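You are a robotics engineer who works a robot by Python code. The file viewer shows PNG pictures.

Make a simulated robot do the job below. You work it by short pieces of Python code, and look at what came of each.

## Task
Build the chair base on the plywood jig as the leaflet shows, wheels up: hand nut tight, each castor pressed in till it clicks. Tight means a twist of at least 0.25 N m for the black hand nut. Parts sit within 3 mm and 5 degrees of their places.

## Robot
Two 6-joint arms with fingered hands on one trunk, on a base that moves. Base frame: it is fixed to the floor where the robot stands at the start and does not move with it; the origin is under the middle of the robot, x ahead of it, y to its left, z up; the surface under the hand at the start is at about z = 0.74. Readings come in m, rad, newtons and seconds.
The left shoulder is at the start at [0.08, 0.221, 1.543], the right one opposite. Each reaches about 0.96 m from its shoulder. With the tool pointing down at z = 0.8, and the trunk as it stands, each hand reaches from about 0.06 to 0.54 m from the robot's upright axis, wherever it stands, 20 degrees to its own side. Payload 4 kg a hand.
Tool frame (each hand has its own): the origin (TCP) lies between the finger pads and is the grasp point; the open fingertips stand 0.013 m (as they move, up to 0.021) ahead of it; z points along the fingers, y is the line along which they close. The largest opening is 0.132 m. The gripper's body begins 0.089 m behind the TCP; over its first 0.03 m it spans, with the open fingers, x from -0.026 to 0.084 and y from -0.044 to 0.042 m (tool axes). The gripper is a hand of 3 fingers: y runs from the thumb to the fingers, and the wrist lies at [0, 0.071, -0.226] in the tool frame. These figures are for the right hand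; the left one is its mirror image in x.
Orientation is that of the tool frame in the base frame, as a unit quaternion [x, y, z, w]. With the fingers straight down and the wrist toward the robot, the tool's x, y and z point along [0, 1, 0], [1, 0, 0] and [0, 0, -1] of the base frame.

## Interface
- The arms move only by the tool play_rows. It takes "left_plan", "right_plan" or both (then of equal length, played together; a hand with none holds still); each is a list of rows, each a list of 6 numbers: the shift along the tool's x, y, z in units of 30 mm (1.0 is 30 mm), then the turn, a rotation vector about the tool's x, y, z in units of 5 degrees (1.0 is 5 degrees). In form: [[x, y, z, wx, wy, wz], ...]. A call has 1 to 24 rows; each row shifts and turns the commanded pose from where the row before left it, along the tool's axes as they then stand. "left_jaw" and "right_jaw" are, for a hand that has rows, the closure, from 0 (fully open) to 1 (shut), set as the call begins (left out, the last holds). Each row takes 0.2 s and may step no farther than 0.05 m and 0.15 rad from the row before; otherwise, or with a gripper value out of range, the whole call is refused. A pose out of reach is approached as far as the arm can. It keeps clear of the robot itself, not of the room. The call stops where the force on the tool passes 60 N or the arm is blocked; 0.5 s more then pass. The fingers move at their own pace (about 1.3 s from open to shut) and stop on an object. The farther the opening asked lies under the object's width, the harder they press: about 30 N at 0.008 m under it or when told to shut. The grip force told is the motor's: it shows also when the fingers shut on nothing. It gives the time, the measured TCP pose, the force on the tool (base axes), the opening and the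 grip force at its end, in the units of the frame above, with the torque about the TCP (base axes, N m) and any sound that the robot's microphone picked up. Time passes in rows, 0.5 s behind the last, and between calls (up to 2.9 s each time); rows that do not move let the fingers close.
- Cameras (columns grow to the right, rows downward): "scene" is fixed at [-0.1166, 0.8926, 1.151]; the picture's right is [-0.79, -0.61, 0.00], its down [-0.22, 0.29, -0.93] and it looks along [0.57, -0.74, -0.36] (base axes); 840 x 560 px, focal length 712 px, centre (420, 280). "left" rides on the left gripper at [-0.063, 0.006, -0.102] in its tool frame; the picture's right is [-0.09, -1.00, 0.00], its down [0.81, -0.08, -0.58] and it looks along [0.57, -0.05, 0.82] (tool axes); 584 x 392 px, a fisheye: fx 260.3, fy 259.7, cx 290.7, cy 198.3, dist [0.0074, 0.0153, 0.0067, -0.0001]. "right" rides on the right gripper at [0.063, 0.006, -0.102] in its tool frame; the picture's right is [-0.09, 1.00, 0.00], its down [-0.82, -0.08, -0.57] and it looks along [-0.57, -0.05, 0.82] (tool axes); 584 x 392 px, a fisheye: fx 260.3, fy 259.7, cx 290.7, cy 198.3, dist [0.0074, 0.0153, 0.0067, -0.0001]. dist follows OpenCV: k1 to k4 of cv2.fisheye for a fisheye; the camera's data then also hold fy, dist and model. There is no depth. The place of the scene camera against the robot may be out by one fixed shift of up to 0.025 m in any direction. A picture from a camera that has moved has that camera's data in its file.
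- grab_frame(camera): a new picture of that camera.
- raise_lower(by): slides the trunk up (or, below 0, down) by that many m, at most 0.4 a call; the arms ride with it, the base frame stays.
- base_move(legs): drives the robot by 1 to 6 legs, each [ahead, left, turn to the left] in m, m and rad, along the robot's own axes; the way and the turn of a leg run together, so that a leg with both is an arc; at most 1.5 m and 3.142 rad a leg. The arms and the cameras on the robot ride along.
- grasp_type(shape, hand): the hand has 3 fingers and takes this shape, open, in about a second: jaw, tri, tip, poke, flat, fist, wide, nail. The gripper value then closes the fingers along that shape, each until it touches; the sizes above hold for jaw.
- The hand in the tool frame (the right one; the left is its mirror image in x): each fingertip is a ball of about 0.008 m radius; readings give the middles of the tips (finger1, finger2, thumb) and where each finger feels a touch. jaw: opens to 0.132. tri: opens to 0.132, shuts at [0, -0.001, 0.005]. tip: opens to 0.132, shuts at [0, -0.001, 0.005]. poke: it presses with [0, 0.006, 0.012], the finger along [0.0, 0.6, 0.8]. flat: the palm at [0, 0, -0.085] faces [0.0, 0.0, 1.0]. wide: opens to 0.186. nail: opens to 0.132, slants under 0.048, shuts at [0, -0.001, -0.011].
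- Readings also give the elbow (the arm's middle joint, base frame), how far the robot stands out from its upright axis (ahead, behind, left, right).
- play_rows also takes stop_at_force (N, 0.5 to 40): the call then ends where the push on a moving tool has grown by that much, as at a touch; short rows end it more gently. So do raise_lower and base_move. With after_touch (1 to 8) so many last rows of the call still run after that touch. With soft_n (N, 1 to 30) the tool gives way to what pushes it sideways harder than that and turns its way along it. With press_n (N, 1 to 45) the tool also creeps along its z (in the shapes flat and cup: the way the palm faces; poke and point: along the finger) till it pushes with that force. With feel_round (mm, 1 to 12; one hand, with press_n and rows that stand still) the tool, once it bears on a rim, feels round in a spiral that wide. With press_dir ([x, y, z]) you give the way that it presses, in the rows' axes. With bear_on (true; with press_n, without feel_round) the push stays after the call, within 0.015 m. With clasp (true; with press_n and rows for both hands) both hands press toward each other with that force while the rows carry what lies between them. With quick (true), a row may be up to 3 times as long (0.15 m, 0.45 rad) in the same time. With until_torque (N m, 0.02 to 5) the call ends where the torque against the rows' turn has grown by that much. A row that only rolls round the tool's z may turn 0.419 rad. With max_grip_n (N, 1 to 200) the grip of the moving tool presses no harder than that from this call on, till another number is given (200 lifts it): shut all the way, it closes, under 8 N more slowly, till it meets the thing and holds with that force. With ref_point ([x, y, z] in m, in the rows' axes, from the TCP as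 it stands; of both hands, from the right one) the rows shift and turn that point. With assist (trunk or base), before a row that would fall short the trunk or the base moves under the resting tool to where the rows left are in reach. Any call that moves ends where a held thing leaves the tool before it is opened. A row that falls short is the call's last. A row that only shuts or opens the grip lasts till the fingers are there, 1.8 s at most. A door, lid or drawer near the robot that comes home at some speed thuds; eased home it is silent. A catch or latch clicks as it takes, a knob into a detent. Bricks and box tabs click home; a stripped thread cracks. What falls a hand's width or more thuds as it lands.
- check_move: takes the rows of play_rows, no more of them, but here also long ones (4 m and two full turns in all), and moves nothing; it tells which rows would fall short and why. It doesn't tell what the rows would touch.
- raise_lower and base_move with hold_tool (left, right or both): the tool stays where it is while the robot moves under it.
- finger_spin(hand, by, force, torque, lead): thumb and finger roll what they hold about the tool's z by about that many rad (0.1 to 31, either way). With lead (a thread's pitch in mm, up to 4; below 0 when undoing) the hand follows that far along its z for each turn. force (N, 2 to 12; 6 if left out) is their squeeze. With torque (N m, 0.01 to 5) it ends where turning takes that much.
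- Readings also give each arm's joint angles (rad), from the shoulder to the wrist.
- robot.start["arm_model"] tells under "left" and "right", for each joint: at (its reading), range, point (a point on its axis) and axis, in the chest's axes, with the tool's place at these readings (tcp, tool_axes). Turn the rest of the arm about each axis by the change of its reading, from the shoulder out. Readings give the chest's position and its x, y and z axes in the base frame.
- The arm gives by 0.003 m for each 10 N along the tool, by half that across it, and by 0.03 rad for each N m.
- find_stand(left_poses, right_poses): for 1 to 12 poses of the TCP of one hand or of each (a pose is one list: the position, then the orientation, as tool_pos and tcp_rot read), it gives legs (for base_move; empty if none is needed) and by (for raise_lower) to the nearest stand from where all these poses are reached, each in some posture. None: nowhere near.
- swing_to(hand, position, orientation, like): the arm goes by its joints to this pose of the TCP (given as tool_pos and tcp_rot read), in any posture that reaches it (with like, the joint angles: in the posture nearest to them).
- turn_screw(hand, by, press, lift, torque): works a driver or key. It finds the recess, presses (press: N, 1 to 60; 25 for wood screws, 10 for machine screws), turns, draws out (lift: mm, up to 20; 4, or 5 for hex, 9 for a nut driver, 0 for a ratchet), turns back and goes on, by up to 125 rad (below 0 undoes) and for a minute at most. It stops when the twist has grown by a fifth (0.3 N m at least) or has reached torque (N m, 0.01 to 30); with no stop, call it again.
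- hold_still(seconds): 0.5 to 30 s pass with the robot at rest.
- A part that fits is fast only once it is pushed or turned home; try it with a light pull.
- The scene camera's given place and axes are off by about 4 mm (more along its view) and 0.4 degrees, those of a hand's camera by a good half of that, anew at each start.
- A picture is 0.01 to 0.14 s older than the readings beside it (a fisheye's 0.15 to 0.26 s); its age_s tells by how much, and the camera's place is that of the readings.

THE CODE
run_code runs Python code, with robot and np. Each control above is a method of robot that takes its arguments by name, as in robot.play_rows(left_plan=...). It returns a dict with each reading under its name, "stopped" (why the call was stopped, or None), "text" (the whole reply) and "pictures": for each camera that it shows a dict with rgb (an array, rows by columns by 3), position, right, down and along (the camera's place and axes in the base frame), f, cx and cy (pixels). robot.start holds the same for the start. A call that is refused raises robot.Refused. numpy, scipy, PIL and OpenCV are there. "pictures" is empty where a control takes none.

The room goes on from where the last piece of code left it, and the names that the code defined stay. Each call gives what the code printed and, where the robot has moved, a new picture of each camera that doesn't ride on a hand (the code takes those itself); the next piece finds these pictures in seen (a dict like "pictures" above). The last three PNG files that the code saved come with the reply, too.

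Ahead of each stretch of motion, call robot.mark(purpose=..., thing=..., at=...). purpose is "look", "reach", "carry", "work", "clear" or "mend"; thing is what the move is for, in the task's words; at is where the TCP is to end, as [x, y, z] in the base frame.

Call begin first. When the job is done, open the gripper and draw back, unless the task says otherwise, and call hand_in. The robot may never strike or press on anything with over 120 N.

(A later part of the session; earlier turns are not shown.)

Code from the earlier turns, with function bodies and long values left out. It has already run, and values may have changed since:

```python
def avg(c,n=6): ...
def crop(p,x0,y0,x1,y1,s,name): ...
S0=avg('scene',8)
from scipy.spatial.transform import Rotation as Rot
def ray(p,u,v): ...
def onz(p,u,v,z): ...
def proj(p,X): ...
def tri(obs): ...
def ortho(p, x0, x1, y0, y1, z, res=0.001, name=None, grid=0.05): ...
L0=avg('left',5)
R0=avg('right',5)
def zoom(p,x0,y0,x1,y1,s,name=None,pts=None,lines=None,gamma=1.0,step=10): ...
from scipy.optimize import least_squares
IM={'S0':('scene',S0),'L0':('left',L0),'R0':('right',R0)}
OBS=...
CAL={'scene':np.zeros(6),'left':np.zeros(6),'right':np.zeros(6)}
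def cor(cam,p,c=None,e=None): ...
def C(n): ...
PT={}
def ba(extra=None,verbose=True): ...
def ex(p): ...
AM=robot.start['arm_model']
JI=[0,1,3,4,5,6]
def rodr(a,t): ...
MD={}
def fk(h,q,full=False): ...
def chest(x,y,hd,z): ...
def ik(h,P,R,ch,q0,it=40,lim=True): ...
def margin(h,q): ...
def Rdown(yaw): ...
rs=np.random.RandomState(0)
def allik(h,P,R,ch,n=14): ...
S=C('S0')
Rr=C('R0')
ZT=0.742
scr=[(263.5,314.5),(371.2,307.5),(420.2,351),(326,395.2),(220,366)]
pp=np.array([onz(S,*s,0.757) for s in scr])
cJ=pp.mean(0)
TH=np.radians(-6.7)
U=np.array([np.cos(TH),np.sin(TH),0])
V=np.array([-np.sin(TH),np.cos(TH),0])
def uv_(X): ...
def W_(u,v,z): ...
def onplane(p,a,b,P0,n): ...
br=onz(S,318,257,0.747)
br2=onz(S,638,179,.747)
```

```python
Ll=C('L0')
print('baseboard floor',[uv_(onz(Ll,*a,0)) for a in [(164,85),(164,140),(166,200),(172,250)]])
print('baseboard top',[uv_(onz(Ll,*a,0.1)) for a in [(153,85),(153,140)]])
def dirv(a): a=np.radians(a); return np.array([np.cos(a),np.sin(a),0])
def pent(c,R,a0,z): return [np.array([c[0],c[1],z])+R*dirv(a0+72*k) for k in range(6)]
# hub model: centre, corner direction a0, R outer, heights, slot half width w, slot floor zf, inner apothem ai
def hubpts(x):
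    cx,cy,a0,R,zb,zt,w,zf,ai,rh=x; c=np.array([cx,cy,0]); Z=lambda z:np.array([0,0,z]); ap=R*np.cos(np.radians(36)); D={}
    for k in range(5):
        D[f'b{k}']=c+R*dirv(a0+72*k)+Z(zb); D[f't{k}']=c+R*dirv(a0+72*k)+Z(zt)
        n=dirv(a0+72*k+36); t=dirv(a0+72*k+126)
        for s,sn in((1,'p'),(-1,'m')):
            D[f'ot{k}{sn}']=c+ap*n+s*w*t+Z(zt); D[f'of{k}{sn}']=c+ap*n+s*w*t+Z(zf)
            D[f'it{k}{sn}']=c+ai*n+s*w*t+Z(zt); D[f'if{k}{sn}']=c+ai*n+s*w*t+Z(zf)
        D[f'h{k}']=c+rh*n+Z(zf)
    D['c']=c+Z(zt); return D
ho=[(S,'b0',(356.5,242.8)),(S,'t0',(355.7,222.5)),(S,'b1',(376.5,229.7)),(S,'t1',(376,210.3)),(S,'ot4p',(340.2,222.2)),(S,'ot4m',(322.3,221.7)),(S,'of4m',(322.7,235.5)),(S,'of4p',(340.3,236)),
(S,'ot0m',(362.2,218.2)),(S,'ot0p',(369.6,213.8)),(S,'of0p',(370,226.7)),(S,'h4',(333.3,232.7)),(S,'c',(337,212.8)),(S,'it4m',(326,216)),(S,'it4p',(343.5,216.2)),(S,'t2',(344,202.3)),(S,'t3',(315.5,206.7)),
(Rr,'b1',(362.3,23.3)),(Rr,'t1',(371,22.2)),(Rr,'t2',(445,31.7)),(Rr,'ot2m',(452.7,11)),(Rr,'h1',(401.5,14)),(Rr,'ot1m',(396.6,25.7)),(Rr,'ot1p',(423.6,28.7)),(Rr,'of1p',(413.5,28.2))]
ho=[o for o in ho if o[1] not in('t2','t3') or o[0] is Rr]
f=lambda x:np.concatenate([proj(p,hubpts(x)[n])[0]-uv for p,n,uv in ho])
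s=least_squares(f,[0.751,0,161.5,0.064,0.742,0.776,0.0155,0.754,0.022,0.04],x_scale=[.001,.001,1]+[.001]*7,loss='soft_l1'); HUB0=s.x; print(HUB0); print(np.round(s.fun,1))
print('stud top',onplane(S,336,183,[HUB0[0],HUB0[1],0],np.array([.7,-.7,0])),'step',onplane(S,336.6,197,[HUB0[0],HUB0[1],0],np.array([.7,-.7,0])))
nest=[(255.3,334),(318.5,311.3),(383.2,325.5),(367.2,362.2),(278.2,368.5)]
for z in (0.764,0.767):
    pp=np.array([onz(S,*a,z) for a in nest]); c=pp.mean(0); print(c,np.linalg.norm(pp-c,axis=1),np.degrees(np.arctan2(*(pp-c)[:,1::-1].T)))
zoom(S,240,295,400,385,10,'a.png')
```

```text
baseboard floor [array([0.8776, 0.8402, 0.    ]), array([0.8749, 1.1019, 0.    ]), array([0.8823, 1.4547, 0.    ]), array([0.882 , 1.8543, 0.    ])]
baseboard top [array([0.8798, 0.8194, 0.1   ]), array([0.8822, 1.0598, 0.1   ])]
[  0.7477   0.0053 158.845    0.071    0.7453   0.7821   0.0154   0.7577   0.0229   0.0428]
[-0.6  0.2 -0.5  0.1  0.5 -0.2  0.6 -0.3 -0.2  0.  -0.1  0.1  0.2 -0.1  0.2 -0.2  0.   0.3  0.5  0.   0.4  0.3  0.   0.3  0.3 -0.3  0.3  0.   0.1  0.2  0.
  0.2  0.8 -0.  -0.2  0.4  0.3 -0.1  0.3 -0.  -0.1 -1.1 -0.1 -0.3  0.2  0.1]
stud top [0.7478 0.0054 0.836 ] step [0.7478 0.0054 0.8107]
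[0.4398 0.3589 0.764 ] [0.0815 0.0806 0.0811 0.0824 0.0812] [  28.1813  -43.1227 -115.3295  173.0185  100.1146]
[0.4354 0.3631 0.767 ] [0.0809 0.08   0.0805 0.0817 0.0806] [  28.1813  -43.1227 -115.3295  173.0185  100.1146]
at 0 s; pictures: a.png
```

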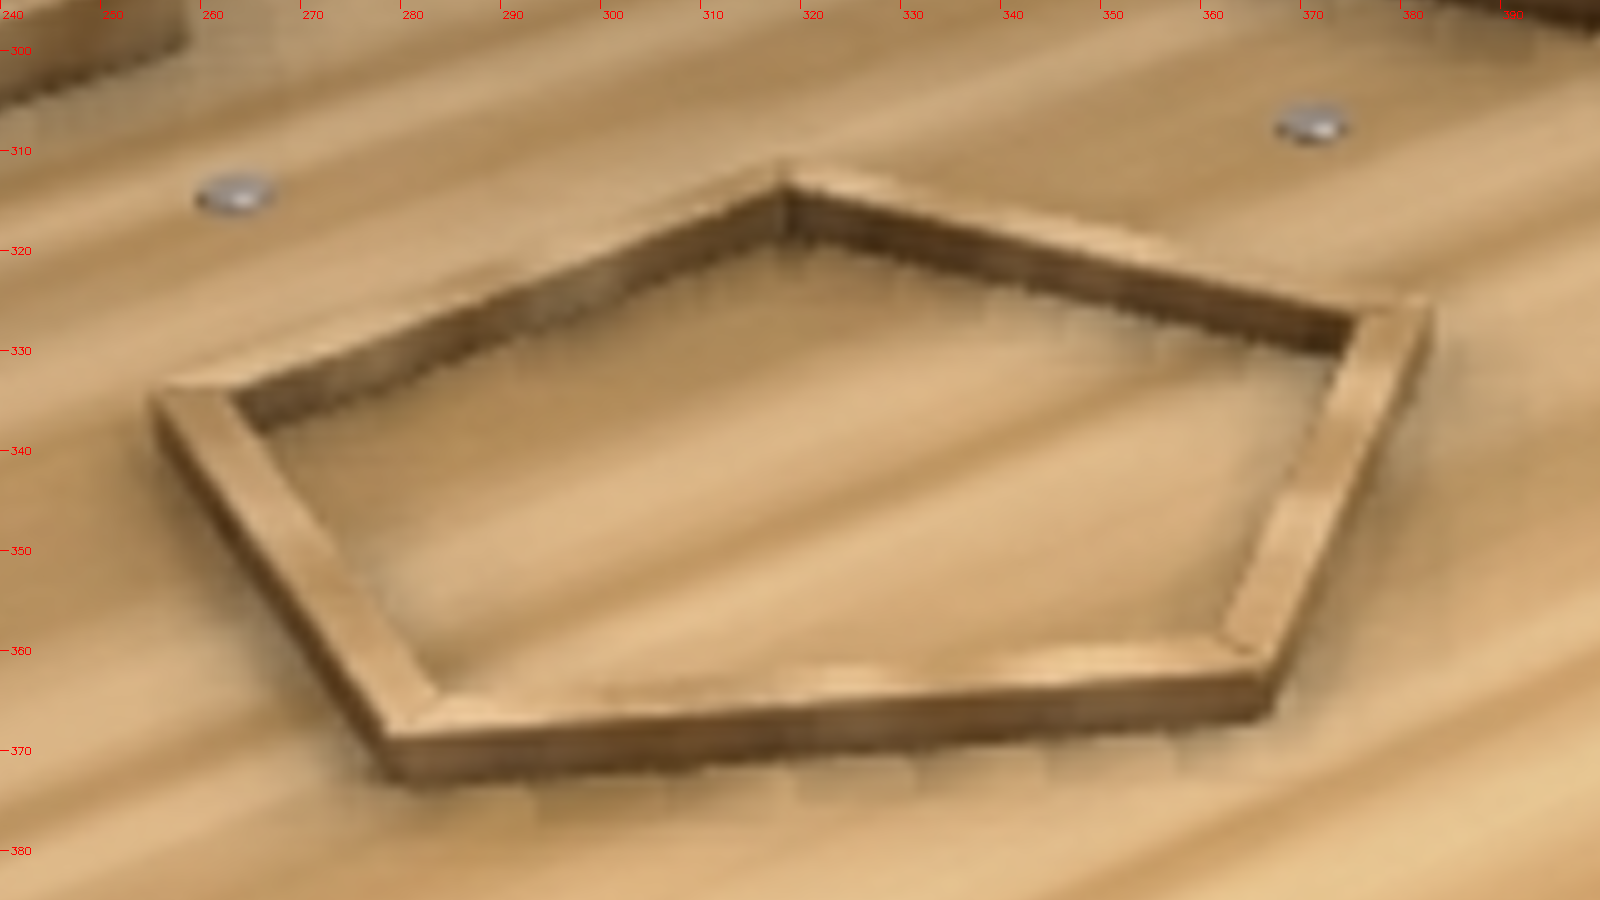

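```python
from scipy.spatial import cKDTree
ST=dict(robot.start)
def upd(r):
    for k,v in r.items():
        if k not in('pictures',): ST[k]=v
    return r
def pose(h): return np.array(ST[h+'_tool_pos']),Rot.from_quat(ST[h+'_tcp_rot']).as_matrix()
def joints(h): return np.array(ST[h+'_joint angles'])[JI]
def curchest():
    A=np.array(ST['chest axes']).T; u,_,vt=np.linalg.svd(A); return np.array(ST['chest position']),u@vt
def yawof(R): return np.degrees(np.arctan2(R[1,1]+R[0,0]*-1,R[0,1]+R[1,0]))
def vec(P,R,ref=None):
    y=yawof(R)
    if ref is not None: y+=360*round((ref-y)/360)
    t=Rot.from_matrix(R@Rdown(y).T).as_rotvec(); return np.r_[P,y+np.degrees(-0*t[2]),np.degrees(t[:2])]
def unvec(w): return np.array(w[:3]),Rot.from_rotvec(np.radians([w[4],w[5],0])).as_matrix()@Rdown(w[3])
def relyaw(h):
    # yaw unwrapped so that it is continuous with the arm's joints
    q=joints(h); c,Rc=curchest(); hd=np.degrees(np.arctan2(Rc[1,0],Rc[0,0]))
    a=hd+np.degrees(q[0])*(1 if h=='left' else -1); y=yawof(pose(h)[1]); return y+360*round((a-y)/360)
def cur(h): return vec(*pose(h),relyaw(h))
def show(h):
    w=cur(h); print(h,'P',w[:3],'yaw %.2f tilt'%w[3],np.round(w[4:],2),'F',ST[h+'_force'],'T',ST[h+'_torque'],'w',ST[h+'_gripper_width'],'g',ST[h+'_grip_force'],'q',np.round(joints(h),2))
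SC=np.array([1,1,1,1,1,1.])
def dense(wps,blend=0.04,v=0.04,w=7.5):
    W=[np.r_[p,np.zeros(6-len(p))].astype(float) for p in wps]
    L=lambda d:max(np.linalg.norm(d[:3])/v,np.linalg.norm(d[3:])/w,1e-6)
    out=[W[0]]
    for i in range(1,len(W)):
        if i<len(W)-1:
            a,b,c=W[i-1],W[i],W[i+1]; bl=blend[i-1] if hasattr(blend,'__len__') else blend
            f1=min(0.5 if i>1 else 0.8,bl/v/L(b-a)); f2=min(0.5 if i<len(W)-2 else 0.8,bl/v/L(c-b)); p0=b+(a-b)*f1; p2=b+(c-b)*f2
            out+=list(np.linspace(out[-1],p0,30)[1:]); out+=[(1-t)**2*p0+2*t*(1-t)*b+t*t*p2 for t in np.linspace(0,1,30)[1:]]
        else: out+=list(np.linspace(out[-1],W[i],30)[1:])
    out=np.array(out); s=np.r_[0,np.cumsum([L(d) for d in np.diff(out,axis=0)])]
    return out,s
def sample(wps,n=None,blend=0.04,v=0.04,w=7.5):
    D,s=dense(wps,blend,v,w)
    if n is None: n=max(2,int(np.ceil(s[-1]+1.5)))
    sp=np.ones(n); sp[0]=0.45; sp[-1]=0.35
    if n>4: sp[1]=0.85; sp[-2]=0.75
    t=np.r_[0,np.cumsum(sp)]/sp.sum()*s[-1]
    return np.array([np.interp(t,s,D[:,k]) for k in range(6)]).T
def torows(poses):
    rows=[]
    for (P0,R0),(P1,R1) in zip(poses[:-1],poses[1:]):
        rows.append(np.r_[R0.T@(P1-P0)/0.03,np.degrees(Rot.from_matrix(R0.T@R1).as_rotvec())/5].round(5).tolist())
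    return rows
# obstacles as point clouds
def quad(a,b,d,st=0.008):
    a,b,d=map(np.array,(a,b,d)); n1=int(np.linalg.norm(b-a)/st)+2; n2=int(np.linalg.norm(d-a)/st)+2
    s,t=np.meshgrid(np.linspace(0,1,n1),np.linspace(0,1,n2)); return a+s.reshape(-1,1)*(b-a)+t.reshape(-1,1)*(d-a)
def boxuv(u0,u1,v0,v1,z1,z0=0.742):
    return np.concatenate([quad(W_(u0,v0,z1),W_(u1,v0,z1),W_(u0,v1,z1))]+[quad(W_(*a,z0),W_(*b,z0),W_(*a,z1)) for a,b in[((u0,v0),(u1,v0)),((u0,v1),(u1,v1)),((u0,v0),(u0,v1)),((u1,v0),(u1,v1))]])
OB={'wall':quad(W_(.885,-1.2,.7),W_(.885,1.0,.7),W_(.885,-1.2,1.5),0.012),
'leaf1':quad(W_(.657,.2,.745),W_(.657,.625,.745),W_(.80,.2,1.01)),
'leaf2':np.r_[quad(W_(.591,-.243,.745),W_(.549,-.65,.745),W_(.729,-.257,1.012)),quad(W_(.772,-.35,.745),W_(.75,-.57,.745),W_(.685,-.341,.93))],
'toolblock':boxuv(.722,.797,-.195,-.003,.815),'green':boxuv(.738,.782,-.08,-.035,.97),'yellow':boxuv(.745,.773,-.156,-.128,.948),
'castors':boxuv(.47,.61,-.13,.14,.848),'kit':boxuv(.23,.44,-.39,-.165,.81),'mesh':boxuv(.22,.49,-.68,-.46,.772),
'drawers':boxuv(.55,.80,-1.05,-.78,.91),'ladder':boxuv(.2,.5,-1.0,-.84,1.0)}
TR={k:cKDTree(v) for k,v in OB.items()}
def spheres(h,P,R,ch,q,op=0.132):
    sx=1 if h=='right' else -1; S=[]
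    def cap(a,b,r,n,nm): S.extend([(p,r,nm) for p in np.linspace(a,b,n)])
    T=lambda x,y,z:P+R@np.array([sx*x,y,z]); g=op/2+0.008
    for x in(.012,-.012): cap(T(x,.03,-.095),T(x,g*.8+.012,-.045),.014,4,'finger'); cap(T(x,g*.8+.012,-.045),T(x,g,.004),.011,4,'finger')
    cap(T(0,-.03,-.095),T(0,-g*.8-.012,-.045),.015,4,'thumb'); cap(T(0,-g*.8-.012,-.045),T(0,-g,.004),.011,4,'thumb')
    cap(T(0,0,-.12),T(0,.0,-.135),.045,2,'palm'); cap(T(.045,.006,-.115),T(.068,.006,-.112),.024,2,'cam'); cap(T(0,.015,-.16),T(0,.071,-.226),.04,4,'hand')
    c,Rc=ch; pts=fk(h,q,True)[2]@Rc.T+c
    cap(pts[4],pts[4],.05,1,'wrist'); cap(pts[4],pts[3],.048,10,'fore'); cap(pts[3],pts[2],.055,4,'fore'); cap(pts[2],pts[1],.06,8,'upper')
    return S
def clear(S,skip=()):
    X=np.array([s[0] for s in S]); r=np.array([s[1] for s in S]); best=(9,'','')
    for k,t in TR.items():
        if k in skip: continue
        d=t.query(X,distance_upper_bound=0.2)[0]-r; i=d.argmin()
        if d[i]<best[0]: best=(round(float(d[i]),3),k,S[i][2])
    return best
def verify(h,poses,ch=None,q=None,op=0.132,skip=(),other=True,pr=True):
    ch=curchest() if ch is None else ch; q=joints(h) if q is None else q; worst=(9,); em=0; mm=(9,); dq=0; do=9
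    o='left' if h=='right' else 'right'; So=spheres(o,*pose(o),curchest(),joints(o)); Xo=np.array([s[0] for s in So]); ro=np.array([s[1] for s in So])
    for i,(P,R) in enumerate(poses):
        q2,e=ik(h,P,R,ch,q); 
        if i: dq=max(dq,np.abs(q2-q).max()); em=max(em,e)
        q=q2; rng=MD[h]['rng']; mg=np.minimum(q-rng[:,0],rng[:,1]-q)
        if i: mm=min(mm,(round(float(mg.min()),2),int(mg.argmin()),i))
        Sp=spheres(h,P,R,ch,q,op); worst=min(worst,clear(Sp,skip)+(i,))
        if other:
            X=np.array([s[0] for s in Sp]); r=np.array([s[1] for s in Sp]); do=min(do,(np.linalg.norm(X[:,None]-Xo[None],axis=2)-r[:,None]-ro[None]).min())
    if pr: print(h,len(poses)-1,'rows; ikerr %.4f'%em,'margin',mm,'dq %.2f'%dq,'clear',worst,'other arm %.3f'%do,'qend',np.round(q,2))
    return q,em,mm,worst
def path(h,wps,n=None,**k):
    w=sample([cur(h)]+list(wps),n,**k); ps=[unvec(x) for x in w]; ps[0]=pose(h); return ps
def play(h,ps,jaw=None,extra=0,**k):
    rows=torows(ps)+[[0]*6]*extra; nch=int(np.ceil(len(rows)/24)); sz=int(np.ceil(len(rows)/nch))
    for i in range(0,len(rows),sz):
        a={h+'_plan':rows[i:i+sz]}
        if jaw is not None: a[h+'_jaw']=jaw
        r=upd(robot.play_rows(**a,**k))
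        if r['stopped']: print('STOPPED',r['stopped']); break
    show(h); return r
show('left');show('right')
for h in('left','right'):
    c,Rc=curchest(); p,T=fk(h,joints(h)); print(Rc@p+c-pose(h)[0],Rot.from_matrix(Rc@T@pose(h)[1].T).as_rotvec())
ps=path('right',[(0.60,-0.115,0.955,45),(0.575,-0.085,1.0,158.8)],blend=0.08)
q,*_=verify('right',ps)
print(robot.check_move(right_plan=torows(ps))['text'])
ch=chest(0.104,0.1,0,1.44)
hubG=np.r_[HUB0[:2],0]+0.0206*dirv(158.8)+[0,0,0.776]
w=sample([(0.675,0.015,0.90,158.8),np.r_[hubG+[0,0,.08],158.8],np.r_[hubG,158.8]]); q,*_=verify('right',[unvec(x) for x in w],ch,q,op=0.11,other=False)
nestG=np.array([0.4405,0.3585,0])+0.0206*dirv(173)+[0,0,0.79]
w=sample([np.r_[hubG,158.8],np.r_[hubG+[0,0,.13],158.8],(0.55,0.08,0.91,162),np.r_[nestG+[0,0,.06],173],np.r_[nestG,173]]); q,*_=verify('right',[unvec(x) for x in w],ch,q,op=0.09,other=False)
```

```text
left P [0.443  0.5943 0.9542] yaw -0.08 tilt [-0.08  0.24] F [0.9, 0.0, -0.3] T [0.02, -0.01, -0.03] w 0.1317 g 0.1 q [ 0.71  0.56  0.94 -0.48 -2.01 -0.81]
right P [ 0.6167 -0.1253  0.953 ] yaw 0.00 tilt [-0.08  0.08] F [0.0, -1.0, 1.0] T [0.02, 0.01, 0.01] w 0.1322 g 0.1 q [-0.16  0.76  0.57  0.11 -2.02  0.17]
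[-0.0045 -0.002   0.0006] [ 0.001  -0.0066  0.0019]
[-0.0058 -0.0021  0.0012] [ 0.0005 -0.0012 -0.0002]
right 23 rows; ikerr 0.0113 margin (0.0, 4, 3) dq 0.13 clear (0.025, 'green', 'finger', 0) other arm 0.314 qend [-0.36  0.22  1.58 -0.46 -1.28 -2.4 ]
right hand would fall short: row 2, 4, 6 (row 2: joint 5 at its end (1 is at the shoulder); short by 0.003 m and 0.052 rad; another posture of the arm reaches the last pose; with assist the robot looks for a place from which the rows are in reach)
right fingertips at the last pose, as now bent (base frame): [[0.498, -0.071, 0.996], [0.507, -0.048, 0.996], [0.642, -0.114, 0.997]]
right 6 rows; ikerr 0.0000 margin (0.61, 5, 1) dq 0.15 clear (0.023, 'castors', 'finger', 2) other arm 9.000 qend [-0.32  0.4   0.95 -0.57 -0.87 -2.19]
right 19 rows; ikerr 0.0000 margin (0.5, 4, 13) dq 0.17 clear (0.042, 'castors', 'finger', 0) other arm 9.000 qend [-1.24  0.43  0.95 -0.71 -1.3  -1.61]
at 0 s; pictures: scene
```

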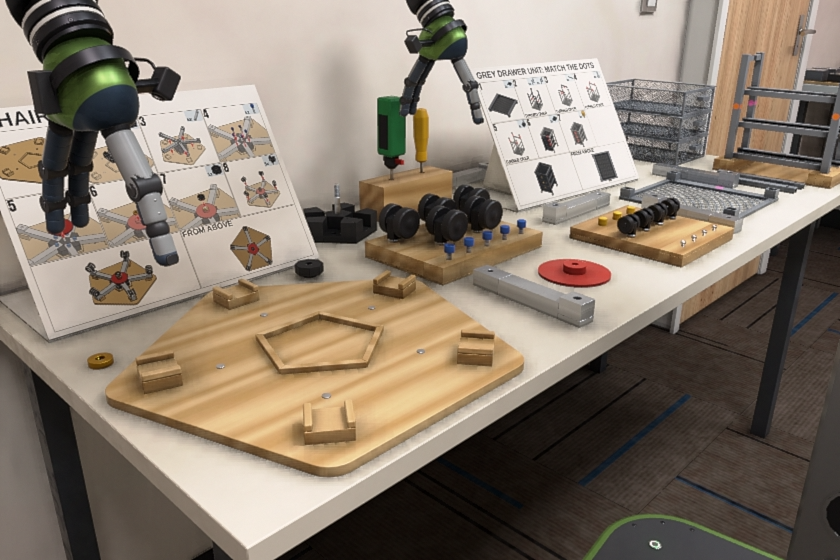

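```python
ps=path('right',[(0.60,-0.118,0.953,25,0,-5),(0.595,-0.10,0.965,70,0,-2),(0.615,-0.085,1.01,158.8)],blend=0.08)
q,em,mm,worst=verify('right',ps,op=0.115)
t=robot.check_move(right_plan=torows(ps))['text']; print(t)
if 'fall short' not in t and worst[0]>0.015:
    robot.mark(purpose='reach',thing='hub',at=[0.729,0.013,0.776])
    r=play('right',ps,jaw=0.15); print(r['text'])
    print(r['pictures'].keys())
    R1=avg('right',3); IM['R1']=('right',R1); zoom(R1,0,0,584,392,2.5,'a.png',gamma=0.8,step=20)
```

```text
right 23 rows; ikerr 0.0237 margin (0.0, 4, 2) dq 0.13 clear (0.034, 'green', 'finger', 0) other arm 0.314 qend [-0.33  0.32  1.47 -0.45 -1.25 -2.42]
right hand would fall short: row 2, 3, 4 (row 2: joint 5 at its end (1 is at the shoulder); short by 0.004 m and 0.052 rad; another posture of the arm reaches the last pose; with assist the robot looks for a place from which the rows are in reach)
right fingertips at the last pose, as now bent (base frame): [[0.538, -0.071, 1.006], [0.547, -0.048, 1.006], [0.681, -0.114, 1.007]]
at 0 s; pictures: scene
```

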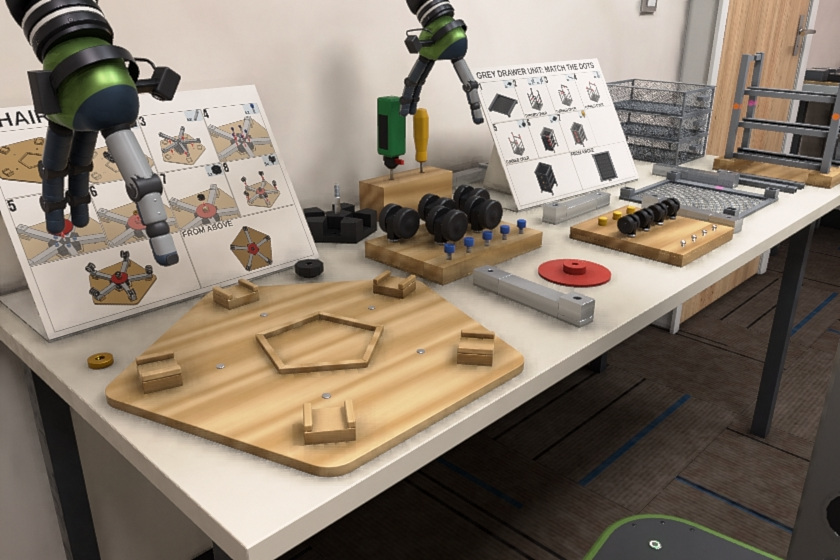

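```python
def fkw(h,q,ch=None):
    c,Rc=curchest() if ch is None else ch; p,T=fk(h,q); return Rc@p+c,Rc@T
def jpath(h,qs,end,n):
    # joint-space path through qs, corrected so that it starts at the measured pose and ends at 'end'
    from scipy.interpolate import CubicSpline
    Q=np.array([joints(h)]+list(qs)); s=np.r_[0,np.cumsum(np.abs(np.diff(Q,axis=0)).max(1))]; s/=s[-1]
    sp=np.ones(n); sp[0]=.45; sp[1]=.85; sp[-1]=.35; sp[-2]=.75; t=np.r_[0,np.cumsum(sp)]/sp.sum()
    Qs=CubicSpline(s,Q,bc_type='natural')(t); ps=[fkw(h,q) for q in Qs]
    P0,R0=pose(h); P1,R1_=end
    d0,r0=P0-ps[0][0],Rot.from_matrix(R0@ps[0][1].T).as_rotvec(); d1,r1=P1-ps[-1][0],Rot.from_matrix(R1_@ps[-1][1].T).as_rotvec()
    return [(P+d0*(1-a)+d1*a,Rot.from_rotvec(r0*(1-a)+r1*a).as_matrix()@R) for (P,R),a in zip(ps,t)]
end=unvec(np.array([0.615,-0.085,1.01,158.8,0,0]))
qe=np.array([-0.33,0.32,1.47,-0.45,-1.25,-2.42]); qe,e=ik('right',*end,curchest(),qe)
ps=jpath('right',[np.array([-0.2,0.52,0.95,-0.5,-1.75,-0.95]),qe],end,24)
for P,R in ps[::2]: print(vec(P,R))
print(np.max([np.linalg.norm(r[3:]) for r in torows(ps)])*np.radians(5))
q,em,mm,worst=verify('right',ps,op=0.115)
t=robot.check_move(right_plan=torows(ps))['text']; print(t)
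```

```text
[ 0.6167 -0.1253  0.953   0.     -0.081   0.081 ]
[ 0.6227 -0.1322  0.9445  8.1959  0.3598 -3.1716]
[ 0.6286 -0.142   0.9352 21.4803  1.2943 -6.6605]
[ 0.6307 -0.1497  0.93   35.2853  2.4427 -8.3256]
[ 0.6296 -0.1541  0.9284 49.3164  3.6724 -8.345 ]
[ 0.6265 -0.1541  0.9301 63.4038  4.9266 -7.0504]
[ 0.6223 -0.1488  0.935  77.555   6.2152 -4.8658]
[ 0.6179 -0.1392  0.9427 91.8898  7.1855 -2.2411]
[  0.614   -0.1274   0.9531 106.488    7.3953   0.3034]
[  0.6113  -0.1147   0.966  121.3207   6.5733   2.1742]
[  0.6107  -0.1023   0.9812 136.226    4.6661   2.7652]
[  0.6127  -0.0908   0.999  150.9257   1.8386   1.558 ]
[  0.615  -0.085   1.01  158.8     0.     -0.   ]
0.13095882783409454
right 24 rows; ikerr 0.0000 margin (0.04, 4, 1) dq 0.12 clear (0.023, 'green', 'finger', 4) other arm 0.318 qend [-0.33  0.32  1.47 -0.45 -1.25 -2.42]
every row is in reach
right fingertips at the last pose, as now bent (base frame): [[0.538, -0.071, 1.006], [0.547, -0.048, 1.006], [0.681, -0.113, 1.007]]
at 0 s; pictures: scene
```

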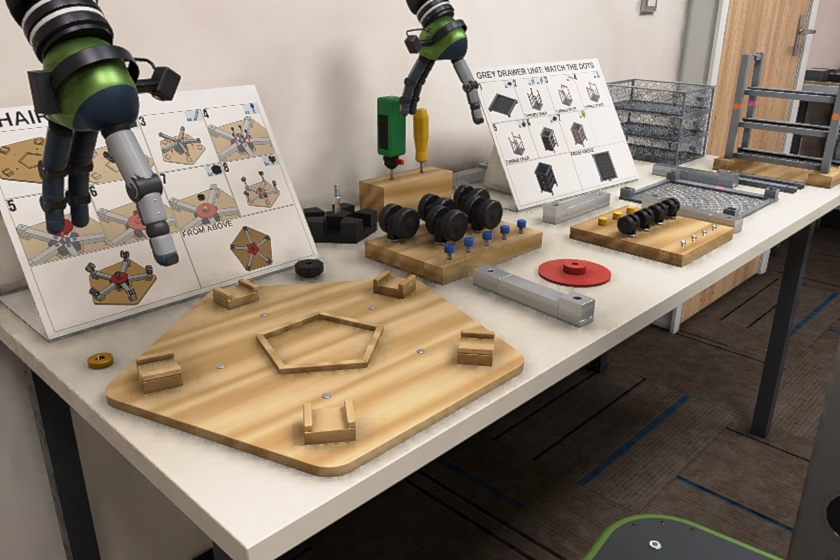

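```python
ps=jpath('right',[np.array([-0.245,0.50,0.98,-0.42,-1.78,-0.95]),qe],end,24)
q,em,mm,worst=verify('right',ps,op=0.115)
t=robot.check_move(right_plan=torows(ps))['text']; print(t)
if 'fall short' not in t and worst[0]>0.015:
    robot.mark(purpose='reach',thing='hub',at=[0.729,0.013,0.776])
    r=play('right',ps,jaw=0.15); print(r['text'])
    print(r['pictures'].keys())
    R1=avg('right',3); IM['R1']=('right',R1); zoom(R1,0,0,584,392,2.5,'a.png',gamma=0.8,step=20)
```

```text
right 24 rows; ikerr 0.0000 margin (0.04, 4, 1) dq 0.12 clear (0.031, 'green', 'finger', 2) other arm 0.317 qend [-0.33  0.32  1.47 -0.45 -1.25 -2.42]
every row is in reach
right fingertips at the last pose, as now bent (base frame): [[0.538, -0.071, 1.006], [0.547, -0.048, 1.006], [0.681, -0.113, 1.007]]
right P [ 0.6105 -0.0866  1.01  ] yaw 158.65 tilt [0.03 0.16] F [-0.3, -0.2, -1.0] T [0.02, 0.01, -0.03] w 0.1123 g 0.0 q [-0.33  0.3   1.5  -0.45 -1.26 -2.42]
clock: 6.2
left_tool_pos: [0.4425, 0.5941, 0.9539]
left_tcp_rot: [0.708, 0.707, -0.002, -0.001]
left_force: [0.5, 0.8, -0.6]
left_torque: [0.01, 0.02, 0.02]
left_gripper_width: 0.1317
left_grip_force: 0.1
left_shape: jaw
left_fingertips: [[-0.0125, 0.0734, 0.0051], [0.0121, 0.074, 0.0049], [-0.0003, -0.0748, 0.0041]]
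left_joint angles: [0.712, 0.557, 0.0, 0.935, -0.482, -2.011, -0.805]
left_elbow: [0.2542, 0.3718, 1.2444]
right_tool_pos: [0.6105, -0.0866, 1.01]
right_tcp_rot: [-0.564, 0.826, 0.001, -0.001]
right_force: [-0.3, -0.2, -1.0]
right_torque: [0.02, 0.01, -0.03]
right_gripper_width: 0.1123
right_grip_force: 0.0
right_shape: jaw
right_fingertips: [[0.0114, 0.0646, 0.0052], [-0.012, 0.0638, 0.0046], [-0.0003, -0.0646, 0.0041]]
right_joint angles: [-0.33, 0.302, 0.0, 1.501, -0.449, -1.265, -2.421]
right_elbow: [0.2185, -0.1709, 1.1956]
right joints allow a turn about the tool's z of: [1.396, -0.349]
trunk travel left (down, up): [-0.796, 0.044]
robot x, y, heading: [0.0018, 0.0018, 0.002]
stands out: [0.687, 0.29, 0.65, 0.31]
chest position: [0.0047, 0.003, 1.5422]
chest axes: [[1.0, 0.0, -0.0026], [0.0, 1.0, -0.0013], [0.0026, 0.0013, 1.0]]
dict_keys([])
at 6 s; pictures: scene, a.png
```

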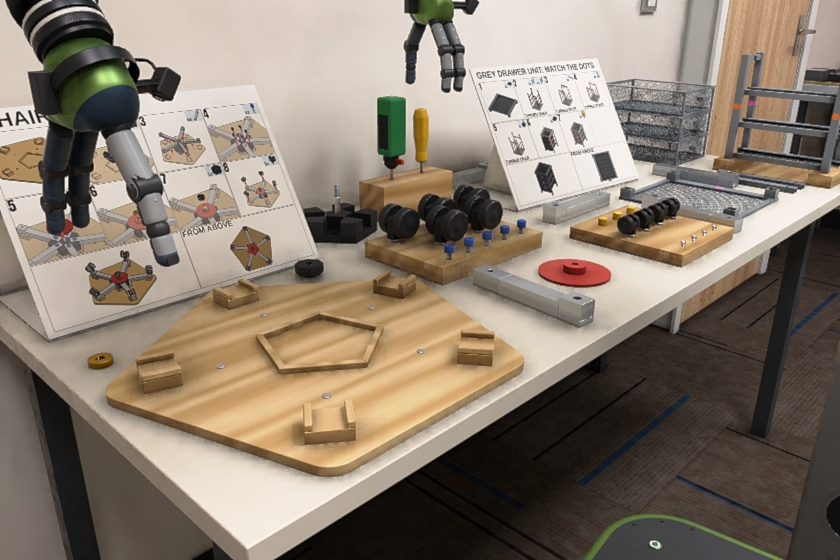

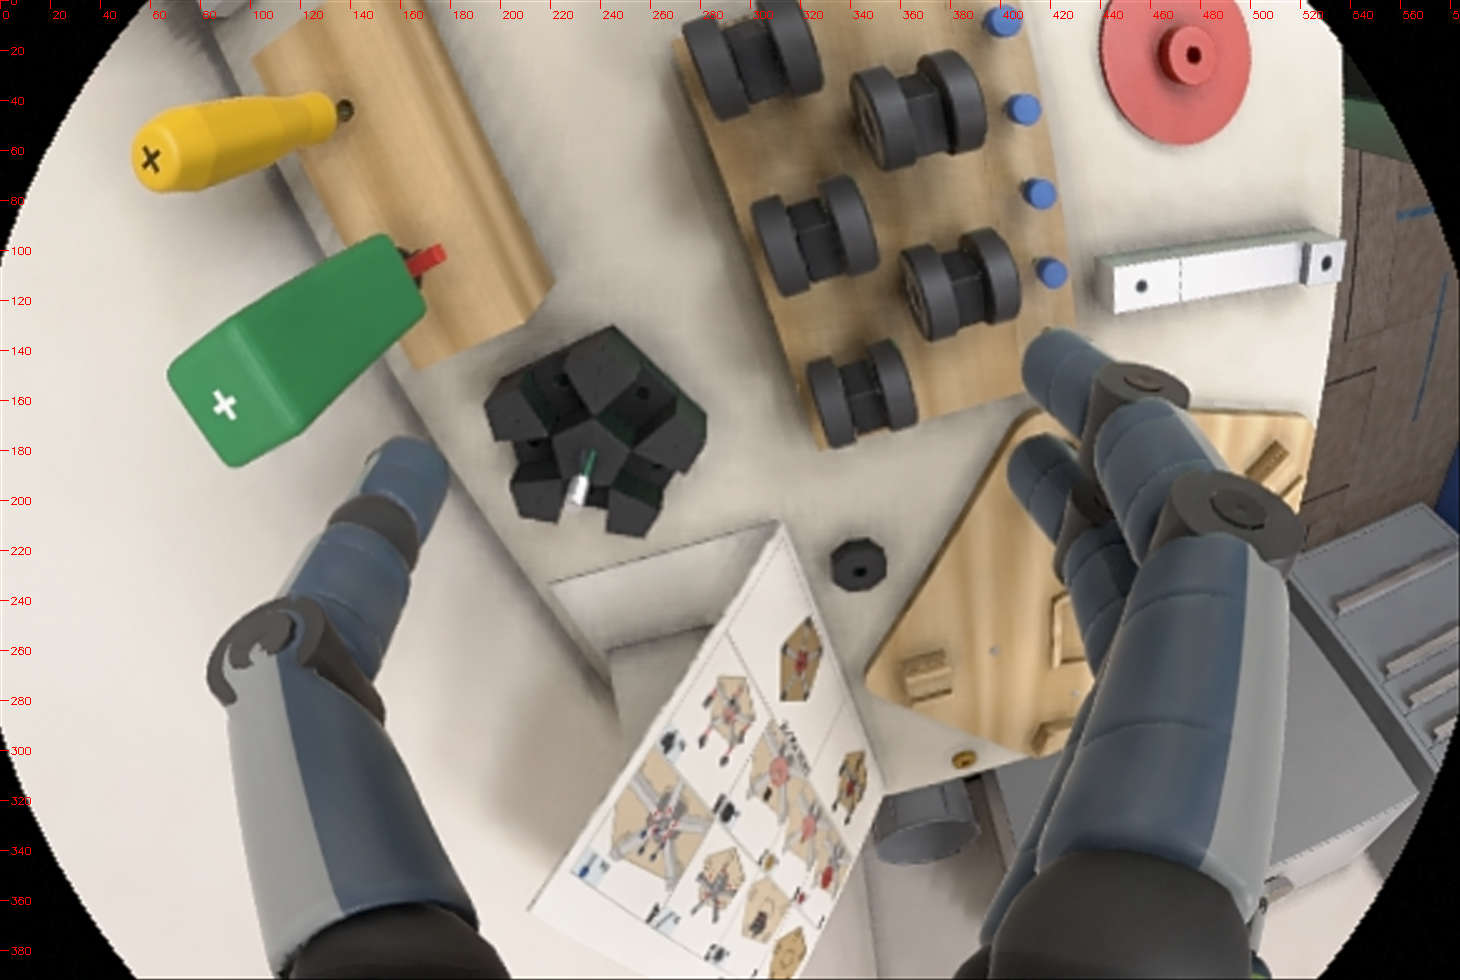

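```python
r=upd(robot.base_move(legs=[[0.10,0.10,0]])); print(r['stopped'],r['robot x, y, heading']); show('right')
R2=avg('right',3); IM['R2']=('right',R2)
r=upd(robot.raise_lower(by=-0.10)); print(r['stopped'],r['chest position']); show('right'); show('left')
R3=avg('right',4); IM['R3']=('right',R3); S1=avg('scene',8); IM['S1']=('scene',S1)
zoom(R2,0,0,584,392,2.5,'a.png',gamma=0.7,step=20); zoom(R3,0,0,584,392,2.5,'b.png',gamma=0.7,step=20); crop(S1,0,70,330,350,5,'c.png')
```

```text
None [0.1006, 0.1022, 0.002]
right P [0.7103 0.0121 1.0104] yaw 158.56 tilt [0.03 0.16] F [1.1, 0.4, 1.2] T [0.01, -0.03, 0.03] w 0.1123 g 0.0 q [-0.33  0.3   1.5  -0.45 -1.27 -2.42]
None [0.1034, 0.1028, 1.4434]
right P [0.7108 0.0128 0.9115] yaw 158.56 tilt [0.03 0.16] F [0.6, 0.3, 0.2] T [0.03, 0.01, -0.03] w 0.1123 g 0.0 q [-0.33  0.3   1.5  -0.45 -1.26 -2.42]
left P [0.5437 0.6933 0.8534] yaw -0.16 tilt [-0.08  0.24] F [-0.1, -0.9, -0.8] T [-0.02, 0.01, -0.03] w 0.1317 g 0.1 q [ 0.71  0.56  0.93 -0.48 -2.01 -0.8 ]
at 10 s; pictures: scene, a.png, b.png, c.png
```

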